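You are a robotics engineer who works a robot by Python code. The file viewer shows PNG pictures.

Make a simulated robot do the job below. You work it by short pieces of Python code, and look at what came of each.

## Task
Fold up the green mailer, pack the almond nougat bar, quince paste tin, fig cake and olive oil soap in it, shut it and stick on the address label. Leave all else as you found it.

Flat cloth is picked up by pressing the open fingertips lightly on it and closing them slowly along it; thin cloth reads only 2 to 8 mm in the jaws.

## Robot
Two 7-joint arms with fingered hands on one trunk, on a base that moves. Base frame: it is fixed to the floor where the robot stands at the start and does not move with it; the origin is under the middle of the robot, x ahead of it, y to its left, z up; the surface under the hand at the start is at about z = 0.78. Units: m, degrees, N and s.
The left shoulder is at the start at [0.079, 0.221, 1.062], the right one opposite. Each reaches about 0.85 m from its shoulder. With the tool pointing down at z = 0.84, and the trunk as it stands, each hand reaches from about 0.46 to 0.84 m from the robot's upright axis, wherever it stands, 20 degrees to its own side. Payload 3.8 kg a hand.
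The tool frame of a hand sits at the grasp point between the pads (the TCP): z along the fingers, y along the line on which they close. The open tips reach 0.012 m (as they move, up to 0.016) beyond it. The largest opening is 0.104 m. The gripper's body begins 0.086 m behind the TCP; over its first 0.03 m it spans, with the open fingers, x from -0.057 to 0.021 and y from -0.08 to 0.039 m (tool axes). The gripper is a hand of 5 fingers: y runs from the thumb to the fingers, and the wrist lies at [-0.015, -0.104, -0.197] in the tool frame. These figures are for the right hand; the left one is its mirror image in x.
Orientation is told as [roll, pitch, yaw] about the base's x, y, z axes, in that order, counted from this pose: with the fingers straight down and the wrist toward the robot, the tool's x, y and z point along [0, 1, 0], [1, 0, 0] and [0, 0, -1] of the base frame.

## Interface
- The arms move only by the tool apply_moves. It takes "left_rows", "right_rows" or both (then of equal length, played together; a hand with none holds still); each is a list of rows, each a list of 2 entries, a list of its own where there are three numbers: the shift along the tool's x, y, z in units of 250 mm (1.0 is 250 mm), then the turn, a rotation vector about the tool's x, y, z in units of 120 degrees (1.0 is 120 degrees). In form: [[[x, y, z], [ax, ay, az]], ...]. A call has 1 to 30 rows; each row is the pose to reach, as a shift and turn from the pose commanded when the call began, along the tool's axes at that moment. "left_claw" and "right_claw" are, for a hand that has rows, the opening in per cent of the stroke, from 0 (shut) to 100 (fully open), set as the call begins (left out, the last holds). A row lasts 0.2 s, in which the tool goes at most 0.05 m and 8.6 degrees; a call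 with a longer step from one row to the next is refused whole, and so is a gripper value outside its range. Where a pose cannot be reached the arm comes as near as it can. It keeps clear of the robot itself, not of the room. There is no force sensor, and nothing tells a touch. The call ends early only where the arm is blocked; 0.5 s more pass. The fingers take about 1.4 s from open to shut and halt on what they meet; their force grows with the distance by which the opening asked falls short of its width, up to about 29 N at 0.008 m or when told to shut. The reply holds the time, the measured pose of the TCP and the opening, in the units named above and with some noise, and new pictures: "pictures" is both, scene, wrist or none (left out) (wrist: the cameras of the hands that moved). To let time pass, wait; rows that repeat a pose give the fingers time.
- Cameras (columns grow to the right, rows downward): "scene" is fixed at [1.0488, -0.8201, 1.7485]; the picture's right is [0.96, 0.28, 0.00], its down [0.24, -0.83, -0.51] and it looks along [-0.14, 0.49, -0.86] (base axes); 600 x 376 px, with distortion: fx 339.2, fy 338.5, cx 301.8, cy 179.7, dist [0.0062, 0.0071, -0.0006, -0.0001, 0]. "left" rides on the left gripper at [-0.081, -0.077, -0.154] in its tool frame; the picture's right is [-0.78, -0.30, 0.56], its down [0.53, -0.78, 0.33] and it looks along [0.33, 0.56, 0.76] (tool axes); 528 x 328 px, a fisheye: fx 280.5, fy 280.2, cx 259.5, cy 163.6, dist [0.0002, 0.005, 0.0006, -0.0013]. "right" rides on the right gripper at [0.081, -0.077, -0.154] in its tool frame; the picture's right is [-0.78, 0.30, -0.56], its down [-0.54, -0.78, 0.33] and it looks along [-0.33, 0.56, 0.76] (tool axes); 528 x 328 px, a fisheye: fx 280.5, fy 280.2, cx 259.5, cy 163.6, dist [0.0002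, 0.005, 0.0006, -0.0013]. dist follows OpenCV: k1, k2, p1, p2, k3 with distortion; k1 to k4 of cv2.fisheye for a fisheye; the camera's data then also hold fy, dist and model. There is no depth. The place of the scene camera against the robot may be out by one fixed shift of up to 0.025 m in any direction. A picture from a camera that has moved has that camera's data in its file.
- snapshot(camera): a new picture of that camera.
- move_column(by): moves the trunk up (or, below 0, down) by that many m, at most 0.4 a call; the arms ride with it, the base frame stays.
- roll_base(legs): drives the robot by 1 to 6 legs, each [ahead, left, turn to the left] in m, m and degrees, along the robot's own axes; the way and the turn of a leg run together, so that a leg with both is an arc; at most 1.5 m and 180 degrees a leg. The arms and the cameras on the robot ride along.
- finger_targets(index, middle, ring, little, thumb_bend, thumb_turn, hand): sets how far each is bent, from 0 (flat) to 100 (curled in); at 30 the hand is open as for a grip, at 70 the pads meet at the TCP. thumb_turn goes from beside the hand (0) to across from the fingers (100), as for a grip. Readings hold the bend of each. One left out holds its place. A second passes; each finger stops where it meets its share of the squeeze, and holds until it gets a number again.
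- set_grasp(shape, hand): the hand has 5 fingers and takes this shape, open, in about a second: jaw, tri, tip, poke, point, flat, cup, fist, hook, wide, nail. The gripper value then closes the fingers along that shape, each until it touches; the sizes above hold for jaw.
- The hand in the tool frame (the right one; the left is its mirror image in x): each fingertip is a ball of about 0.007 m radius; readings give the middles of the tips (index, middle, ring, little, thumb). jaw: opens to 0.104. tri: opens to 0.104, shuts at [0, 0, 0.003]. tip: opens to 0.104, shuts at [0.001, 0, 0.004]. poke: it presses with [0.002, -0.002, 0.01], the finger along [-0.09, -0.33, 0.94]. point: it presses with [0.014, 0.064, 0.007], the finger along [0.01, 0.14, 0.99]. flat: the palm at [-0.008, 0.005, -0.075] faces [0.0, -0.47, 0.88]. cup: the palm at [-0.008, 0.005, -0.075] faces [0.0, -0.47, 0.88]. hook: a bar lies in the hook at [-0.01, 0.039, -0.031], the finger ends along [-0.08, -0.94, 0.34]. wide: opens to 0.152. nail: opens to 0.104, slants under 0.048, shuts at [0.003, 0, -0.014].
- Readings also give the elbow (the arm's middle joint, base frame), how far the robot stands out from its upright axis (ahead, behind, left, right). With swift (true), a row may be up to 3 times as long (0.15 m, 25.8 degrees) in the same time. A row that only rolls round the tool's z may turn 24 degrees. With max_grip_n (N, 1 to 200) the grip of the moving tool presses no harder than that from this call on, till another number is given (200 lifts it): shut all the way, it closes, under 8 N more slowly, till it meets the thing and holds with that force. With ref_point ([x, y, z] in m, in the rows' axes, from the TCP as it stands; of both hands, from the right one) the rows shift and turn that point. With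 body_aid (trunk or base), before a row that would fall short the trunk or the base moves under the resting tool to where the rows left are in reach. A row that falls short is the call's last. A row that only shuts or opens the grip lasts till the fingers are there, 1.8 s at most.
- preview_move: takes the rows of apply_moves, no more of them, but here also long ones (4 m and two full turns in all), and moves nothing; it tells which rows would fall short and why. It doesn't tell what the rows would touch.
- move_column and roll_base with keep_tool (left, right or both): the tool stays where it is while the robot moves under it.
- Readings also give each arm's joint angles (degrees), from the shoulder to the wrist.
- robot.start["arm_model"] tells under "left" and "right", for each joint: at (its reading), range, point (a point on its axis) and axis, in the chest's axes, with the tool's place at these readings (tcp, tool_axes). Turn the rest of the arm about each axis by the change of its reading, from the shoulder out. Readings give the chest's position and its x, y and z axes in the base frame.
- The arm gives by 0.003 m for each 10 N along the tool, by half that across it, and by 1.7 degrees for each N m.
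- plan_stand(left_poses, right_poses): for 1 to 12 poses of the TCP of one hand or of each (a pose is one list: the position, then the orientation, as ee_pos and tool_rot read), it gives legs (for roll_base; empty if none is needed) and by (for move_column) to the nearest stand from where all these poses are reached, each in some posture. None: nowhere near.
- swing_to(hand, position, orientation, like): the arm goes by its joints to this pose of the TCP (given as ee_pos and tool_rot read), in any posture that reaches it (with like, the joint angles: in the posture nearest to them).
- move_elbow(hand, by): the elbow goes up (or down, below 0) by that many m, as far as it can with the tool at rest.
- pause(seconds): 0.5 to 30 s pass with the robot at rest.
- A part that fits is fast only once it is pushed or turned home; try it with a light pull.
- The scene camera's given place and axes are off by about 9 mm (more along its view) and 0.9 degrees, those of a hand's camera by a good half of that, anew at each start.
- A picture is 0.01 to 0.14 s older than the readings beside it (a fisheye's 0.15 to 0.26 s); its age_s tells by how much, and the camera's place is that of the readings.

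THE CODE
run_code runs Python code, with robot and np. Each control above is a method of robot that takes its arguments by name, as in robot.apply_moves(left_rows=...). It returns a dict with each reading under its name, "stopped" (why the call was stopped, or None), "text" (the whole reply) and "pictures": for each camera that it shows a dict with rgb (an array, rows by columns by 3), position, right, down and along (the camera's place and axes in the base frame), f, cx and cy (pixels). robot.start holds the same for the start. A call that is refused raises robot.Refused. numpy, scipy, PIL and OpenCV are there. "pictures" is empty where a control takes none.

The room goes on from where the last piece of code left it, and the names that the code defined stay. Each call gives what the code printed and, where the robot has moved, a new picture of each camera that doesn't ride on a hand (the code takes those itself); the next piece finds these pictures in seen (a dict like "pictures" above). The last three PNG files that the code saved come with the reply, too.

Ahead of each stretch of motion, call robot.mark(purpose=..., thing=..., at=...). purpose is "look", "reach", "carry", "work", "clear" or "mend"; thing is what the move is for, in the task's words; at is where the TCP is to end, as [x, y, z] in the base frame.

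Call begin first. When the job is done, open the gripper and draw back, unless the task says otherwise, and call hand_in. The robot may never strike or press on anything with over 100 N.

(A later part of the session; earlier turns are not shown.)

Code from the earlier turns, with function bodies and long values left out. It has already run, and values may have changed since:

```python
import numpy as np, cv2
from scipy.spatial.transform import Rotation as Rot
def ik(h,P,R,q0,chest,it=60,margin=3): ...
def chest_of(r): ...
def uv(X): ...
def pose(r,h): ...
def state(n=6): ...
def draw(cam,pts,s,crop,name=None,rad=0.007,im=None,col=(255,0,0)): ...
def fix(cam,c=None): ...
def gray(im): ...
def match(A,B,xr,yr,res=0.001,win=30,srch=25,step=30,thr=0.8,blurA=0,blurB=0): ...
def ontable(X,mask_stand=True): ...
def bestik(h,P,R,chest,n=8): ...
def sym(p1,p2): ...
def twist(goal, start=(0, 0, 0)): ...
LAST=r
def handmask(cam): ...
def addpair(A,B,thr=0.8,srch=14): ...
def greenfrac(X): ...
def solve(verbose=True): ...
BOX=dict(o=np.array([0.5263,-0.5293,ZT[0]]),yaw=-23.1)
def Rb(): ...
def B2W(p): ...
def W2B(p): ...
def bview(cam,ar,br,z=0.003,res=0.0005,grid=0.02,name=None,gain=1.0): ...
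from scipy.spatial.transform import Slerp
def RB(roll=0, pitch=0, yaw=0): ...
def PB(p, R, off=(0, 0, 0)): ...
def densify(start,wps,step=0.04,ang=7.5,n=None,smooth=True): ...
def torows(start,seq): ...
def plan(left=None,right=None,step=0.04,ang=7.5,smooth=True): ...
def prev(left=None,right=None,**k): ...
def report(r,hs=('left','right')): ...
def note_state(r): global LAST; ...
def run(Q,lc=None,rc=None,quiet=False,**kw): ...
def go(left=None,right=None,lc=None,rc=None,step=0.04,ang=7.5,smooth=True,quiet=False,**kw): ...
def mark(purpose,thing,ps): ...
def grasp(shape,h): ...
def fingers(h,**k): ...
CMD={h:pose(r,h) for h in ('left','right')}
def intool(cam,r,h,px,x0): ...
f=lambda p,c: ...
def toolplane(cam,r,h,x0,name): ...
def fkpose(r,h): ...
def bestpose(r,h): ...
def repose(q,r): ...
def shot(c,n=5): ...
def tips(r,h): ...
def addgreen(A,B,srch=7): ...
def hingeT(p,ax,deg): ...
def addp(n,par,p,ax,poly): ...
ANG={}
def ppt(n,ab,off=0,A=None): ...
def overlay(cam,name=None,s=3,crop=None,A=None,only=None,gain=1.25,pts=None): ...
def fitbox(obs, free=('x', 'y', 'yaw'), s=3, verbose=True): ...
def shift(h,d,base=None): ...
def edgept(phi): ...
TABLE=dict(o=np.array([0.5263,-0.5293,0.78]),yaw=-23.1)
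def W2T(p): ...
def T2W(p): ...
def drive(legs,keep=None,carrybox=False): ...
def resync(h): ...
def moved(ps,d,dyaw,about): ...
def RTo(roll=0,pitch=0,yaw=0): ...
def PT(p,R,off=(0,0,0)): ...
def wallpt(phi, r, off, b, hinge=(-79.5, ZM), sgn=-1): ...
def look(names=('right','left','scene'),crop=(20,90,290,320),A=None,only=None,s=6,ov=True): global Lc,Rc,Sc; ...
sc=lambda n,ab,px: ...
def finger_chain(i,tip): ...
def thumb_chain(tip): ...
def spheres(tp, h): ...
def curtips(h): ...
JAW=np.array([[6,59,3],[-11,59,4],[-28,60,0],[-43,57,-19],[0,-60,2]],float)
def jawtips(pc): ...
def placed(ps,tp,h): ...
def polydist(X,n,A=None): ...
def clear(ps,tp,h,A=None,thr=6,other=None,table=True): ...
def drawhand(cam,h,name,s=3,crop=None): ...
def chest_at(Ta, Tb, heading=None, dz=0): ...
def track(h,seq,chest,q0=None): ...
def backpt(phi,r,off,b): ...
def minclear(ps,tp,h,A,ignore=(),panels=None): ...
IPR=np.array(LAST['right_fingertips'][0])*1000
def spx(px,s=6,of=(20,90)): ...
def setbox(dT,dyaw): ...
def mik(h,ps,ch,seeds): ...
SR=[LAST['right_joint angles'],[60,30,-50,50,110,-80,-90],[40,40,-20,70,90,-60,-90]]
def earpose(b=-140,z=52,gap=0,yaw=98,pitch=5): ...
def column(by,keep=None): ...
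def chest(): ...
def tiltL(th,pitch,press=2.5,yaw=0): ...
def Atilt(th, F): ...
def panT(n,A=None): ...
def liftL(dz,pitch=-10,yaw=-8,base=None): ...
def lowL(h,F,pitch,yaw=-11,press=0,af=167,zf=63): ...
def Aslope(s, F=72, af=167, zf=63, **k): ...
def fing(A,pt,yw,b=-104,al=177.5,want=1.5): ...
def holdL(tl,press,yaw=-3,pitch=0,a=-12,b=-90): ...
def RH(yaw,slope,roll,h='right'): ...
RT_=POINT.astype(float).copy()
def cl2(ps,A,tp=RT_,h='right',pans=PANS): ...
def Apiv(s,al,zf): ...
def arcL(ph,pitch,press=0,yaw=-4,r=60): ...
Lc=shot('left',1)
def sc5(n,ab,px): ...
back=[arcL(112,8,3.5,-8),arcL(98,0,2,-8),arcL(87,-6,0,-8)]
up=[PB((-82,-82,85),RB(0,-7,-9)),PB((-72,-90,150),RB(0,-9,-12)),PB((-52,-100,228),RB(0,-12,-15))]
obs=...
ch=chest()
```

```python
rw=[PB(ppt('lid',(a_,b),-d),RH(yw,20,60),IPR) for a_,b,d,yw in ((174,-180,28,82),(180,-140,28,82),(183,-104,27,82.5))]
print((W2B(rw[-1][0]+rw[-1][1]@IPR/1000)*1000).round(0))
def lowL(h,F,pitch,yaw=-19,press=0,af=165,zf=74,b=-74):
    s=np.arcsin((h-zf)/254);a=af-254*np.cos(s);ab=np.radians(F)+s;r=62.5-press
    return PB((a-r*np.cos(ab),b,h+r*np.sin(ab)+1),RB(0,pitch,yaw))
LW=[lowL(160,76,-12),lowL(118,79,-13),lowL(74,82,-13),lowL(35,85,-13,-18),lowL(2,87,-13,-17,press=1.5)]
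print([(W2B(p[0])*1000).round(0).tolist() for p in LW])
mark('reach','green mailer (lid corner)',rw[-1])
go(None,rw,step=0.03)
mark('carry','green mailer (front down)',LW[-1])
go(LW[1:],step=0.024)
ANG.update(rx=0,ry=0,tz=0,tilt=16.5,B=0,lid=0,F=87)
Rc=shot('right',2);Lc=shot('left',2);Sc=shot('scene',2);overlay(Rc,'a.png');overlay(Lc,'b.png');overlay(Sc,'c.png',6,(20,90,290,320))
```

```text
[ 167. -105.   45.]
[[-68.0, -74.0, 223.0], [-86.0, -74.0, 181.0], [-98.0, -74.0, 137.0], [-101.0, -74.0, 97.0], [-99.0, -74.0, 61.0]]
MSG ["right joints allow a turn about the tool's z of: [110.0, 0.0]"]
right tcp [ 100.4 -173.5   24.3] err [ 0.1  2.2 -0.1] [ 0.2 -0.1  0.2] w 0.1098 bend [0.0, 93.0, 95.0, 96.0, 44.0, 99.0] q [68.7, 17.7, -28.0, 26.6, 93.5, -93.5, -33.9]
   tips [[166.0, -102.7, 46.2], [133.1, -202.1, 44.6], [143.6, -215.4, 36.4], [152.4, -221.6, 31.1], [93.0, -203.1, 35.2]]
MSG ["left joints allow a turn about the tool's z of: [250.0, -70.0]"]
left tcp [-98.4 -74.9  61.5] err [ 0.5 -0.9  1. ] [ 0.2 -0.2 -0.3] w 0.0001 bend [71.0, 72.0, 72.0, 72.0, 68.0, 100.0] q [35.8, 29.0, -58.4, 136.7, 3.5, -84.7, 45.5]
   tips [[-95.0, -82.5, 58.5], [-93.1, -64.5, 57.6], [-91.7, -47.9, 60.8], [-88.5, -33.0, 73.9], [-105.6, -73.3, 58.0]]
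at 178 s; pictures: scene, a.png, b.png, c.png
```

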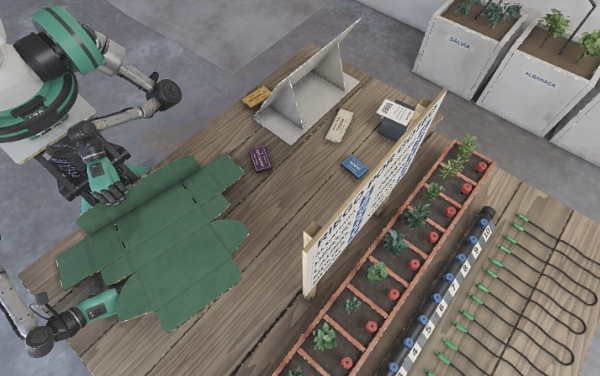

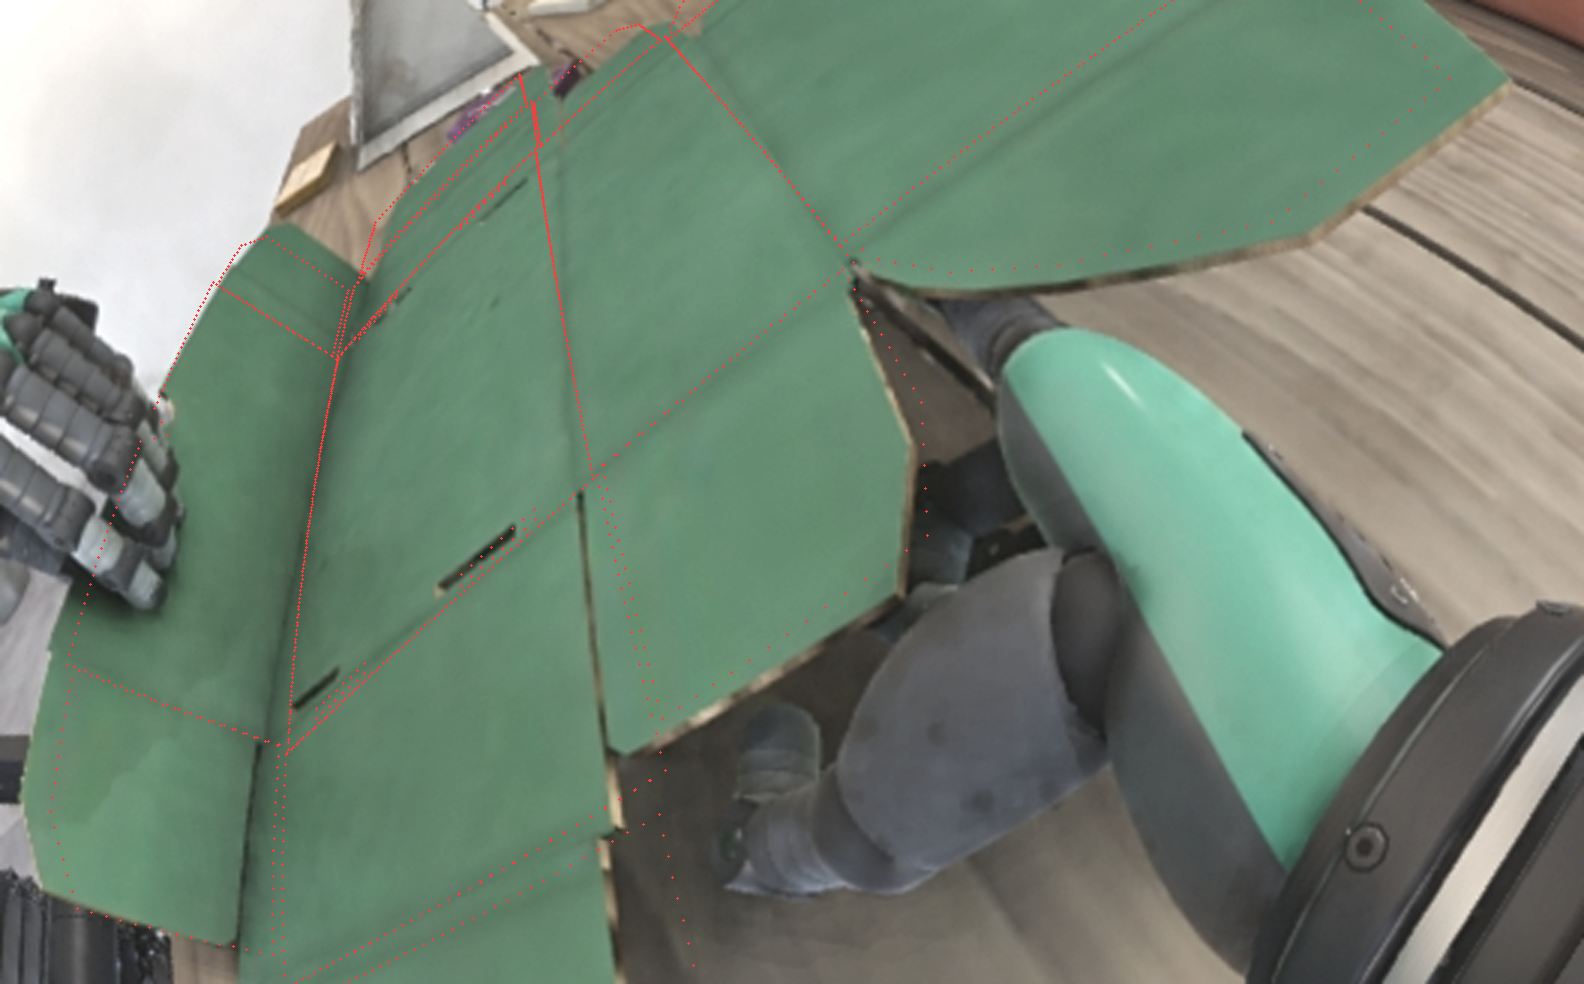

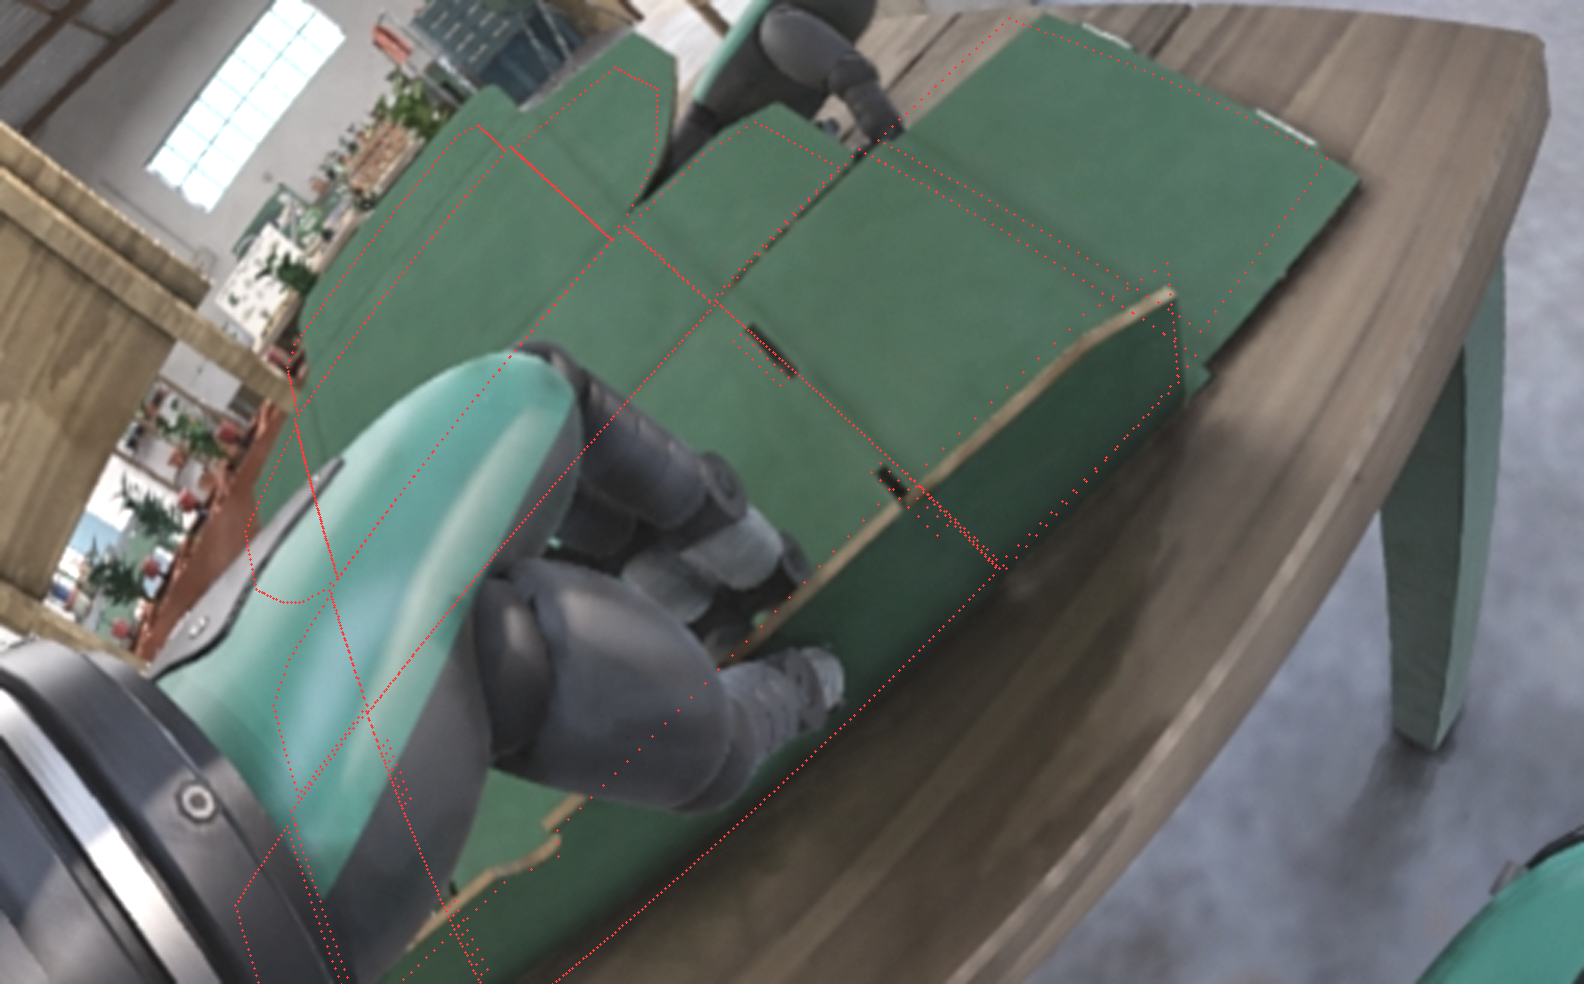

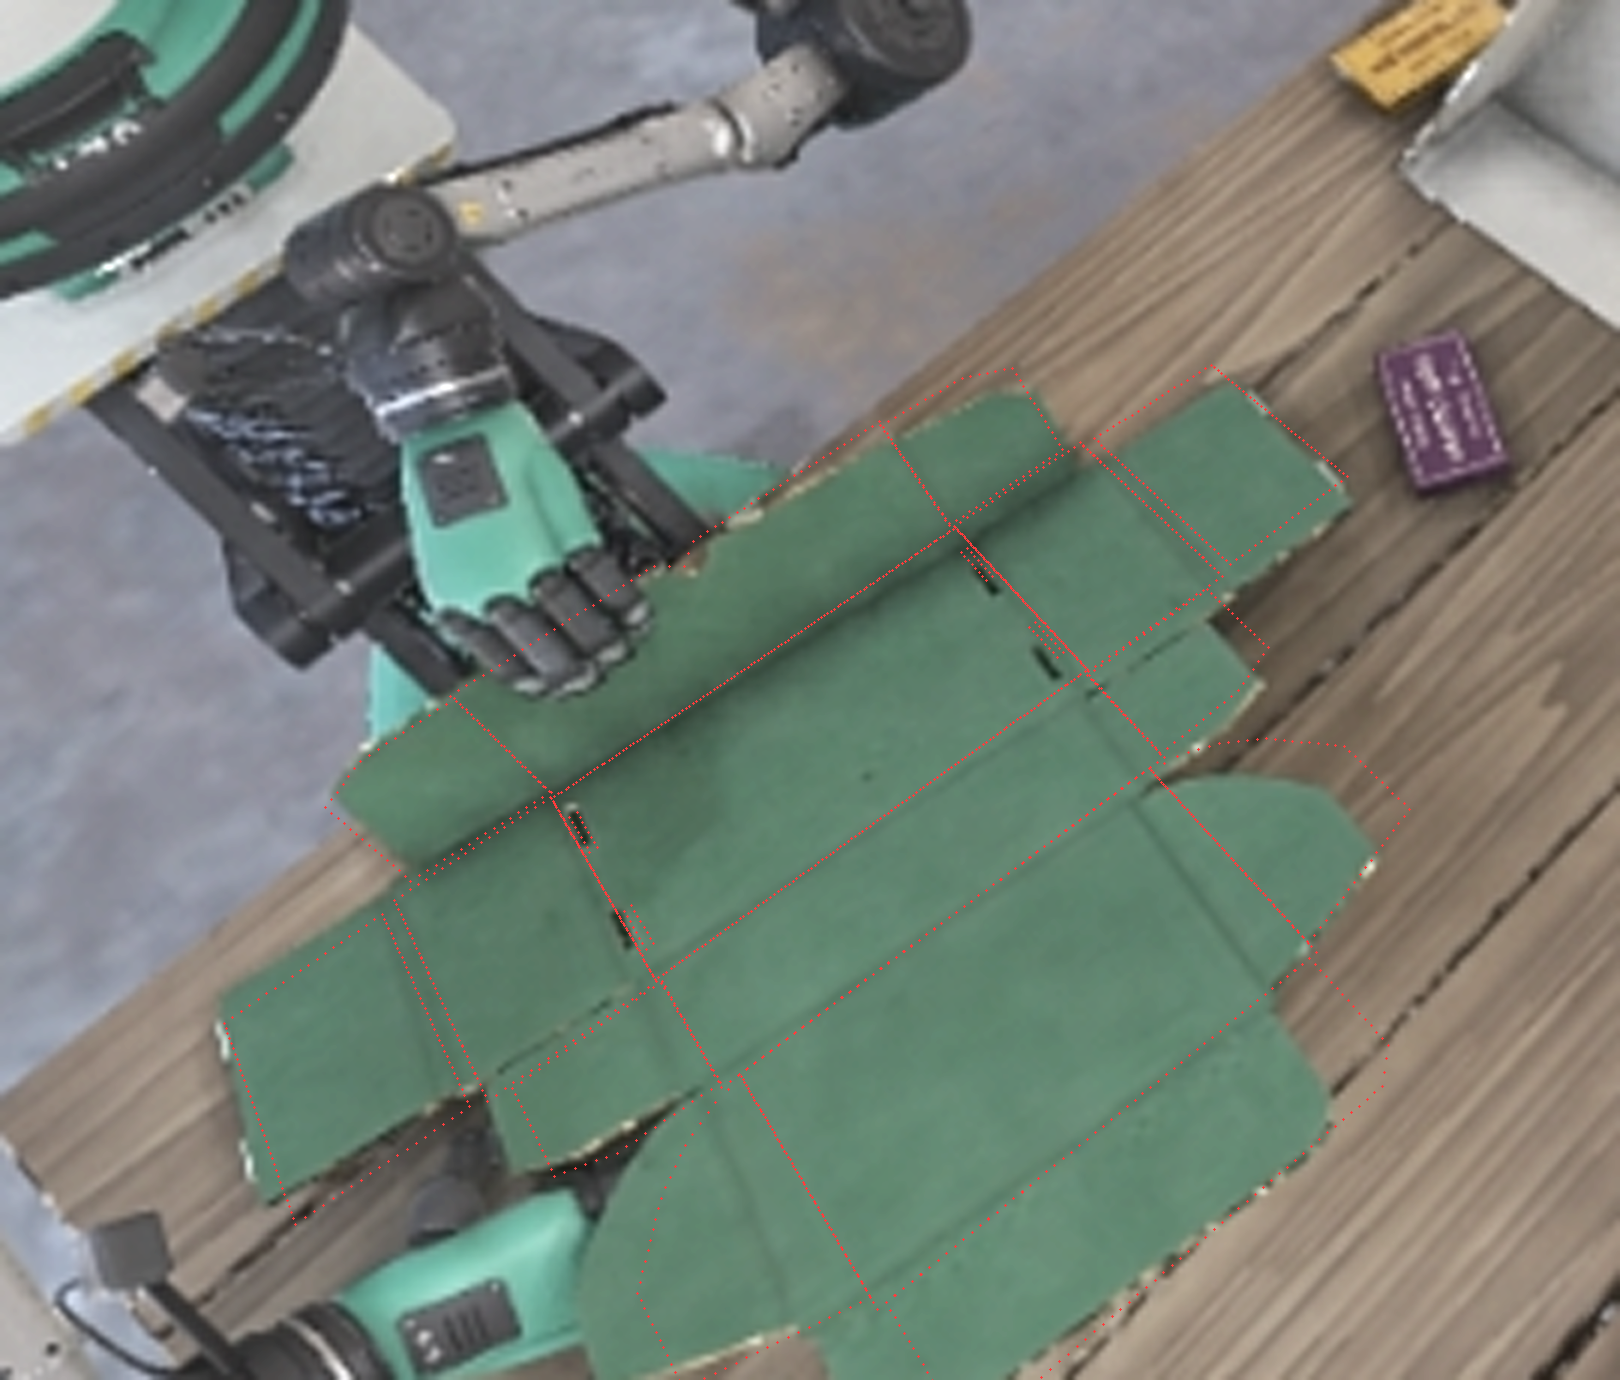

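```python
obs=[sc('iR',(74,-295),(266,1206)),sc('iR',(-74,-295),(216,998)),sc('iL',(-74,295),(1229,378)),sc('iL',(74,295),(1352,500)),sc('dL',(286,187),(1377,861)),sc('eBL',(145,196),(1263,684)),sc('eFL',(-146,196),(1030,391)),sc('eFR',(-146,-196),(330,797)),sc('lid',(163,-112),(707,1088)),sc('lid',(163,112),(1140,796)),sc('lid',(317,112),(1268,997)),sc('lid',(317,-112),(806,1320)),
(Rc,'eBR',(145,-196),(902,595)),(Rc,'eBR',(83,-196),(628,752)),(Rc,'lid',(163,-112),(853,262)),(Rc,'oR',(81,-122.5),(580,492)),(Rc,'dR',(286,-187),(1509,84)),(Rc,'eFR',(-146,-196),(43,890)),(Rc,'oR',(-81,-122.5),(258,742)),
(Lc,'iR',(-74,-295),(1360,179)),(Lc,'iR',(74,-295),(1043,14)),(Lc,'dR',(286,-187),(633,32)),(Lc,'eBR',(145,-196),(778,102)),(Lc,'eFR',(-146,-196),(1171,290)),(Lc,'eFR',(-160.5,-120.5),(903,503))]
fitbox(obs,free=('x','y','yaw','tilt','F','B','lid','eFR','dR'))
print(W2T(BOX['o']),BOX['yaw']-TABLE['yaw']);resync('right');report(LAST)
cur=CMD['right'];print(cl2(cur,ANG));Tl=panT('lid');tipb=W2B(cur[0]+cur[1]@IPR/1000)*1000;print('tip in lid frame',(np.linalg.inv(Tl)@np.r_[tipb,1])[:3].round(1))
d=(cur[1]@np.array([0,.835,.55]))@Rb();print('yaw',np.degrees(np.arctan2(d[1],d[0])))
overlay(Rc,'a.png')
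def fing(A,R,b,al,want=0):
    for off in np.arange(8.5,40,0.5):
        ps=PB(ppt('lid',(al,b),-off,A),R,IPR);c=cl2(ps,A)
        if c[0]>=want:return ps,off,c
ch=chest()
S1=[(13,12,87,18,58,-96,181),(8.5,26,89,16,56,-100,180),(4,39,91,14,56,-103,179),(0,52,93,12,56,-104,178),(0,70,95,10,58,-104,177),(0,90,97,10,60,-104,176),(0,110,99,12,60,-104,176),(0,126,100,14,60,-104,176)]
for tl,ph,yw,sl,rho,b,al in S1:
    A=dict(ANG,tilt=tl,B=ph,lid=0,dR=0);ps,off,c=fing(A,RH(yw,sl,rho),b,al)
    print(tl,ph,off,(W2B(ps[0]+ps[1]@IPR/1000)*1000).round(0),c[1:],mik('right',ps,ch,SR))
```

```text
{'x': 486.4, 'y': -522.3, 'yaw': -34.3, 'tilt': 17.5, 'F': 87.6, 'B': -0.8, 'lid': 4.6, 'eFR': -1.5, 'dR': -1.8} res px [-0.3, 0.0, 0.6, -0.2, 1.8, 1.9, 1.9, 1.8, 2.0, -2.2, 1.1, -0.3, 1.4, -1.1, -0.0, -0.9, 0.3, -0.4, 0.0, 0.5, 2.1, -1.6, -0.0, 1.2, 0.1, 0.4, -1.0, 2.4, -3.3, 0.7, 1.3, 0.3, -0.3, 0.3, 8.2, 1.1, 8.0, 1.6, -0.9, -1.0, -1.9, -2.4, -0.7, -0.4, -0.9, 0.2, 0.4, -0.8, -1.8, 1.1]
[-39.43213915  -9.25416771   0.        ] -11.239530668331966
left tcp [-99.1 -79.7  61.5] err [ 0.6 -0.8  1. ] [ 0.3 -0.2 -0.3] w 0.0001 bend [71.0, 72.0, 72.0, 72.0, 68.0, 100.0] q [35.8, 29.0, -58.4, 136.7, 3.5, -84.7, 45.5]
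   tips [[-95.2, -87.1, 58.5], [-94.5, -69.1, 57.6], [-94.2, -52.4, 60.8], [-92.0, -37.2, 73.9], [-106.4, -78.7, 58.0]]
right tcp [ 105.2 -164.7   25. ] err [-0.5  0.3  0.3] [ 0.1 -0.1  0. ] w 0.1135 bend [0.0, 93.0, 95.0, 96.0, 44.0, 99.0] q [68.6, 17.9, -27.9, 26.9, 93.6, -93.6, -33.6]
   tips [[172.4, -89.8, 49.3], [140.7, -191.3, 44.8], [152.1, -203.8, 36.7], [161.3, -209.3, 31.3], [100.7, -194.9, 35.5]]
(np.float64(0.6), (8, 'palm-eBR'), (4, np.str_('l1')))
tip in lid frame [167.3 -89.8 -29.7]
yaw 86.43734126099284
13 12 31.5 [181. -96.  52.] ((10, 't3-eBR'), (7, np.str_('l1'))) (7, 1, [81, 13, -53, 5, 116, -94, -47])
8.5 26 26.5 [ 176. -100.   60.] ((7, 't3-eBR'), (12, np.str_('l1'))) (12, 0, [73, 22, -49, 25, 115, -92, -42])
4 39 21.5 [ 167. -103.   65.] ((7, 't3-eBR'), (13, np.str_('l1'))) (13, 0, [73, 22, -48, 25, 116, -94, -43])
0 52 16.5 [ 153. -104.   69.] ((4, 'm2-eBR'), (14, np.str_('l1'))) (11, 1, [80, 14, -51, 5, 117, -101, -54])
0 70 10.0 [ 122. -104.   90.] ((-9, 'm2-eBR'), (32, np.str_('l1'))) (0, 0, [70, 28, -52, 35, 125, -96, -40])
0 90 9.0 [  89. -104.   98.] ((-10, 'm1-eBR'), (40, np.str_('l1'))) (0, 0, [64, 35, -51, 52, 128, -92, -33])
0 110 8.5 [  54. -104.   95.] ((-11, 'r1-eBR'), (40, np.str_('l1'))) (0, 0, [60, 41, -52, 64, 129, -89, -30])
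0 126 8.5 [  30. -104.   85.] ((-10, 'r1-eBR'), (33, np.str_('l1'))) (0, 0, [57, 44, -52, 72, 128, -87, -28])
at 178 s; pictures: a.png
```

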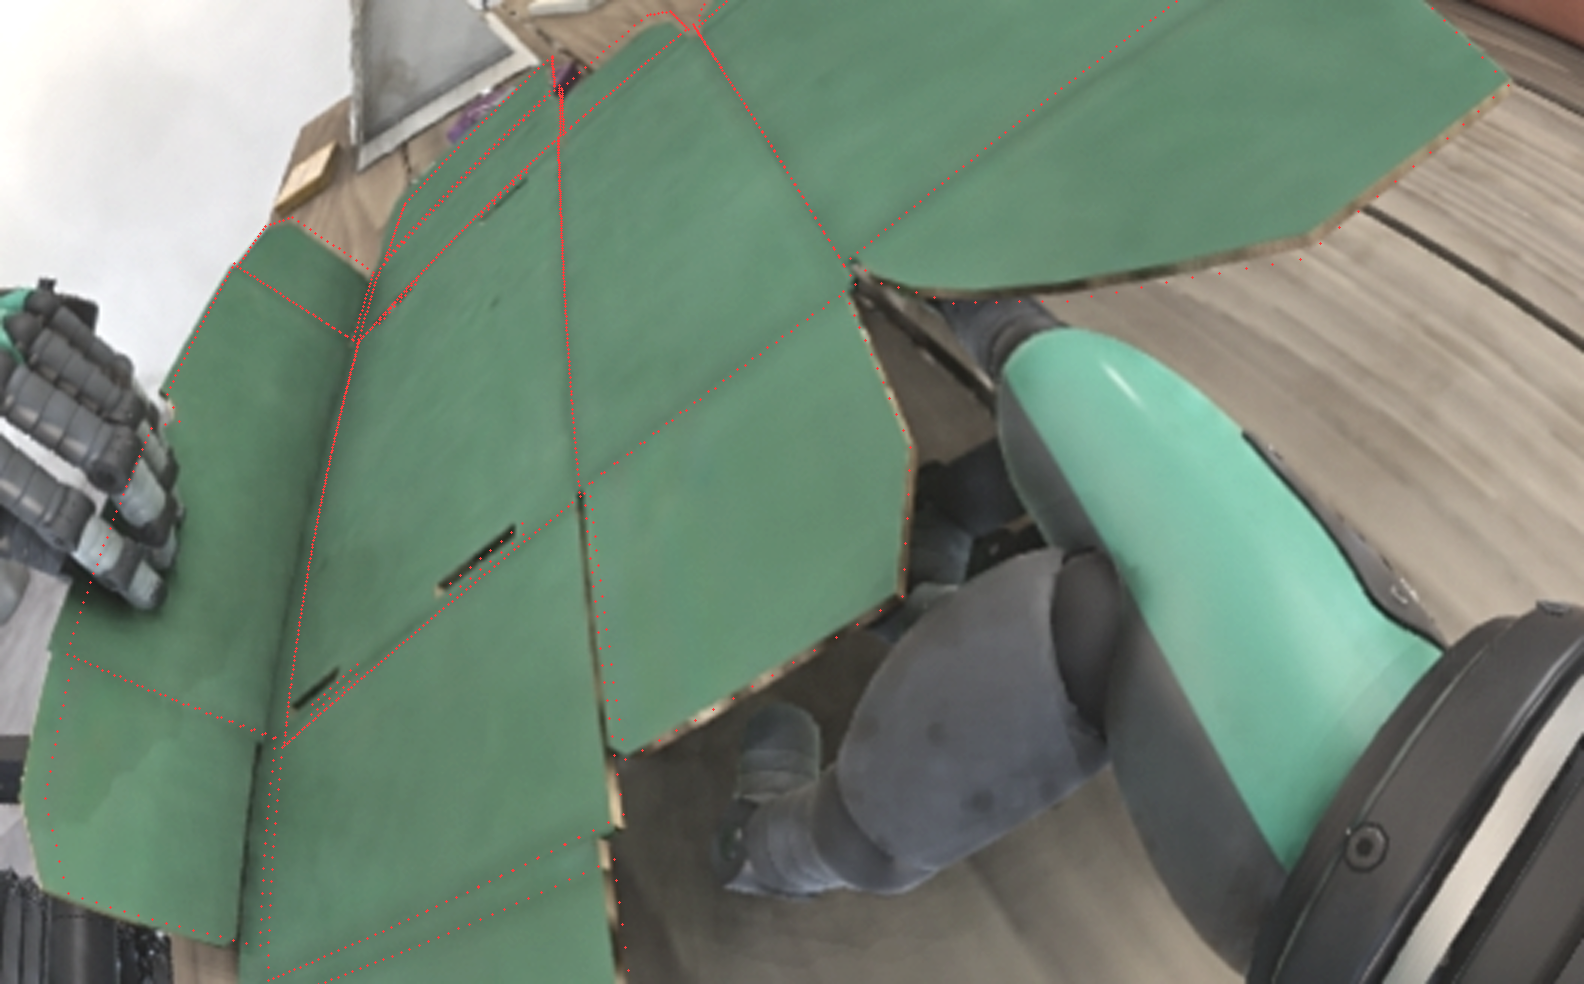

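```python
S1=[(13,12,86,19,57,-94,169),(8.5,26,86,17,54,-98,171),(4,39,87,15,50,-102,172),(0,52,88,14,42,-104,173),(0,70,92,12,26,-104,174),(0,90,96,13,10,-104,175),(0,110,98,18,2,-104,175),(0,126,99,22,0,-104,175)]
RW=[]
for tl,ph,yw,sl,rho,b,al in S1:
    A=dict(ANG,tilt=tl,B=ph,lid=0,dR=0 if ph<20 else 6);ps,off,c=fing(A,RH(yw,sl,rho),b,al);RW.append(ps)
    print(tl,ph,off,(W2B(ps[0]+ps[1]@IPR/1000)*1000).round(0),c[1:],mik('right',ps,ch,SR))
def holdL(tl,press,yaw=-5,pitch=0,a=-14,b=-88):
    p=ppt('base',(a,b),9.3,dict(ANG,tilt=tl));p[2]-=press
    return PB(p,RB(0,pitch,yaw),(2.5,59,3.5))
for tl,F in ((17.5,88),(8,88),(0,88)):
    h_=holdL(tl,0);print(tl,F,clear(h_,JAW,'left',dict(ANG,tilt=tl,F=F)),track('left',[h_],ch))
print(clear(holdL(0,0),JAW,'left',dict(ANG,tilt=0,F=88,B=128,lid=5),thr=15,other=(RW[-1],RT_,'right')))
prev(None,RW,step=0.02)
```

```text
13 12 28.5 [169. -94.  50.] ((5, 't3-eBR'), (6, np.str_('l1'))) (0, 0, [72, 24, -53, 30, 118, -87, -37])
8.5 26 22.0 [166. -98.  59.] ((0, 't3-eBR'), (12, np.str_('l1'))) (0, 0, [71, 26, -52, 33, 119, -86, -39])
4 39 18.5 [ 159. -102.   62.] ((4, 't3-eBR'), (13, np.str_('l1'))) (0, 0, [70, 27, -52, 34, 120, -87, -44])
0 52 15.5 [ 149. -104.   66.] ((8, 'm2-eBR'), (16, np.str_('l1'))) (0, 0, [68, 30, -51, 40, 119, -84, -49])
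0 70 9.5 [ 121. -104.   87.] ((13, 'm2-eBR'), (25, np.str_('t2'))) (0, 0, [65, 35, -49, 53, 118, -81, -60])
0 90 9.0 [  89. -104.   97.] ((19, 't3-eBR'), (33, np.str_('t2'))) (0, 0, [62, 40, -48, 66, 115, -77, -69])
0 110 9.0 [  55. -104.   95.] ((20, 't3-eBR'), (43, np.str_('t2'))) (0, 0, [61, 46, -49, 78, 111, -73, -70])
0 126 9.0 [  31. -104.   84.] ((18, 'm1-eBR'), (43, np.str_('t2'))) (0, 0, [59, 49, -50, 86, 108, -71, -67])
17.5 88 {'i3-base': 1, 'm3-base': 0, 'r3-base': 3, 't0-F': 4} [(0, 0, [40, 18, -56, 124, 9, -96, 47])]
8 88 {'i3-base': 1, 'm3-base': 0, 'r3-base': 4, 't0-F': 4} [(0, 0, [39, 19, -57, 122, 9, -95, 47])]
0 88 {'i3-base': 1, 'm3-base': 0, 'r3-base': 4, 'palm-F': 3, 'i3-table': 4, 'm3-table': 3, 't3-table': 5} [(0, 0, [39, 19, -57, 121, 8, -93, 47])]
{'i3-base': 1, 'm3-base': 0, 'r3-base': 4, 'i1-F': 14, 'palm-F': 3, 'l1-F': 14, 't0-F': 10, 'wrist-tuck': 6, 'i3-table': 4, 'm3-table': 3, 't3-table': 5, 'r3-table': 7}
10 rows: every row is in reach
right fingertips at the last pose, as now bent (base frame): [[0.452, -0.624, 0.869], [0.426, -0.727, 0.866], [0.439, -0.739, 0.873], [0.448, -0.745, 0.879], [0.41, -0.739, 0.83]]
at 178 s; pictures: scene
```

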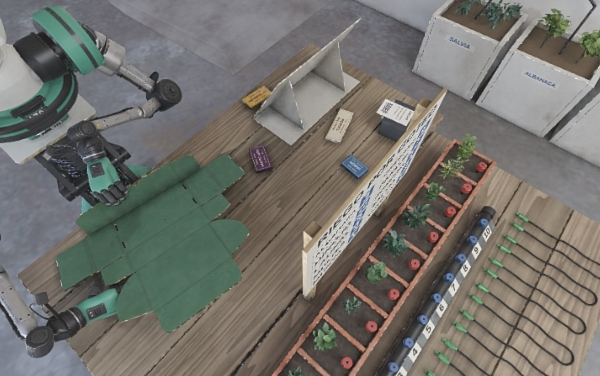

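```python
A=dict(ANG,tilt=8.5,B=26,lid=0,dR=6);RW[1]=fing(A,RH(87.3,17,53),-101,171)[0]
def seqrows(ps0,wps,ns):
    out=[];cur=ps0
    for w,n in zip(wps,ns):
        sl=Slerp([0,1],Rot.from_matrix([cur[1],w[1]]))
        for t in np.linspace(0,1,n+1)[1:]:out.append((cur[0]+(w[0]-cur[0])*t,sl(t).as_matrix()))
        cur=w
    return out
L0=CMD['left'];R0=CMD['right']
LWs=[shift('left',(1,-1,0)),holdL(17.5,-1),holdL(13,1.5),holdL(8.5,3),holdL(4,5),holdL(0,8.5)]
RWs=[R0,R0,RW[0],RW[1],RW[2],RW[3]];ns=[2,6,2,2,2,3]
Q={'left':seqrows(L0,LWs,ns),'right':seqrows(R0,RWs,ns)}
mark('work','green mailer (back wall)',RW[3])
run(Q,lc=100)
ANG.update(tilt=0,B=52,lid=0,dR=6,F=88)
Rc=shot('right',1);Lc=shot('left',1);Sc=shot('scene',1);overlay(Rc,'a.png');overlay(Lc,'b.png');overlay(Sc,'c.png',6,(20,90,290,320));report(LAST)
```

```text
MSG ["left joints allow a turn about the tool's z of: [230.0, -40.0]", "right joints allow a turn about the tool's z of: [150.0, -10.0]"]
left tcp [-72.  -85.8  14.8] err [ 1.  -0.5  8.7] [-0.3 -1.9 -0.1] w 0.0978 bend [31.0, 31.0, 30.0, 32.0, 33.0, 97.0] q [38.5, 19.9, -58.0, 121.8, 7.0, -90.9, 48.0]
   tips [[-15.9, -96.6, 13.1], [-13.2, -80.7, 12.5], [-9.2, -64.6, 16.6], [-11.8, -48.3, 36.5], [-130.7, -80.7, 11.0]]
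right tcp [ 105.1 -184.7   21. ] err [-1.3 -2.  -1.2] [0.  0.2 0. ] w 0.1124 bend [0.0, 93.0, 95.0, 96.0, 44.0, 99.0] q [62.8, 23.6, -28.8, 39.2, 98.5, -91.1, -47.7]
   tips [[150.4, -105.4, 68.7], [136.0, -209.5, 49.5], [150.8, -219.9, 44.3], [161.8, -223.9, 41.6], [101.3, -216.2, 28.4]]
left tcp [-72.  -85.8  14.8] err [ 1.  -0.5  8.7] [-0.3 -1.9 -0.1] w 0.0978 bend [31.0, 31.0, 30.0, 32.0, 33.0, 97.0] q [38.5, 19.9, -58.0, 121.8, 7.0, -90.9, 48.0]
   tips [[-15.9, -96.6, 13.1], [-13.2, -80.7, 12.5], [-9.2, -64.6, 16.6], [-11.8, -48.3, 36.5], [-130.7, -80.7, 11.0]]
right tcp [ 105.1 -184.7   21. ] err [-1.3 -2.  -1.2] [0.  0.2 0. ] w 0.1124 bend [0.0, 93.0, 95.0, 96.0, 44.0, 99.0] q [62.8, 23.6, -28.8, 39.2, 98.5, -91.1, -47.7]
   tips [[150.4, -105.4, 68.7], [136.0, -209.5, 49.5], [150.8, -219.9, 44.3], [161.8, -223.9, 41.6], [101.3, -216.2, 28.4]]
at 188 s; pictures: scene, a.png, b.png, c.png
```

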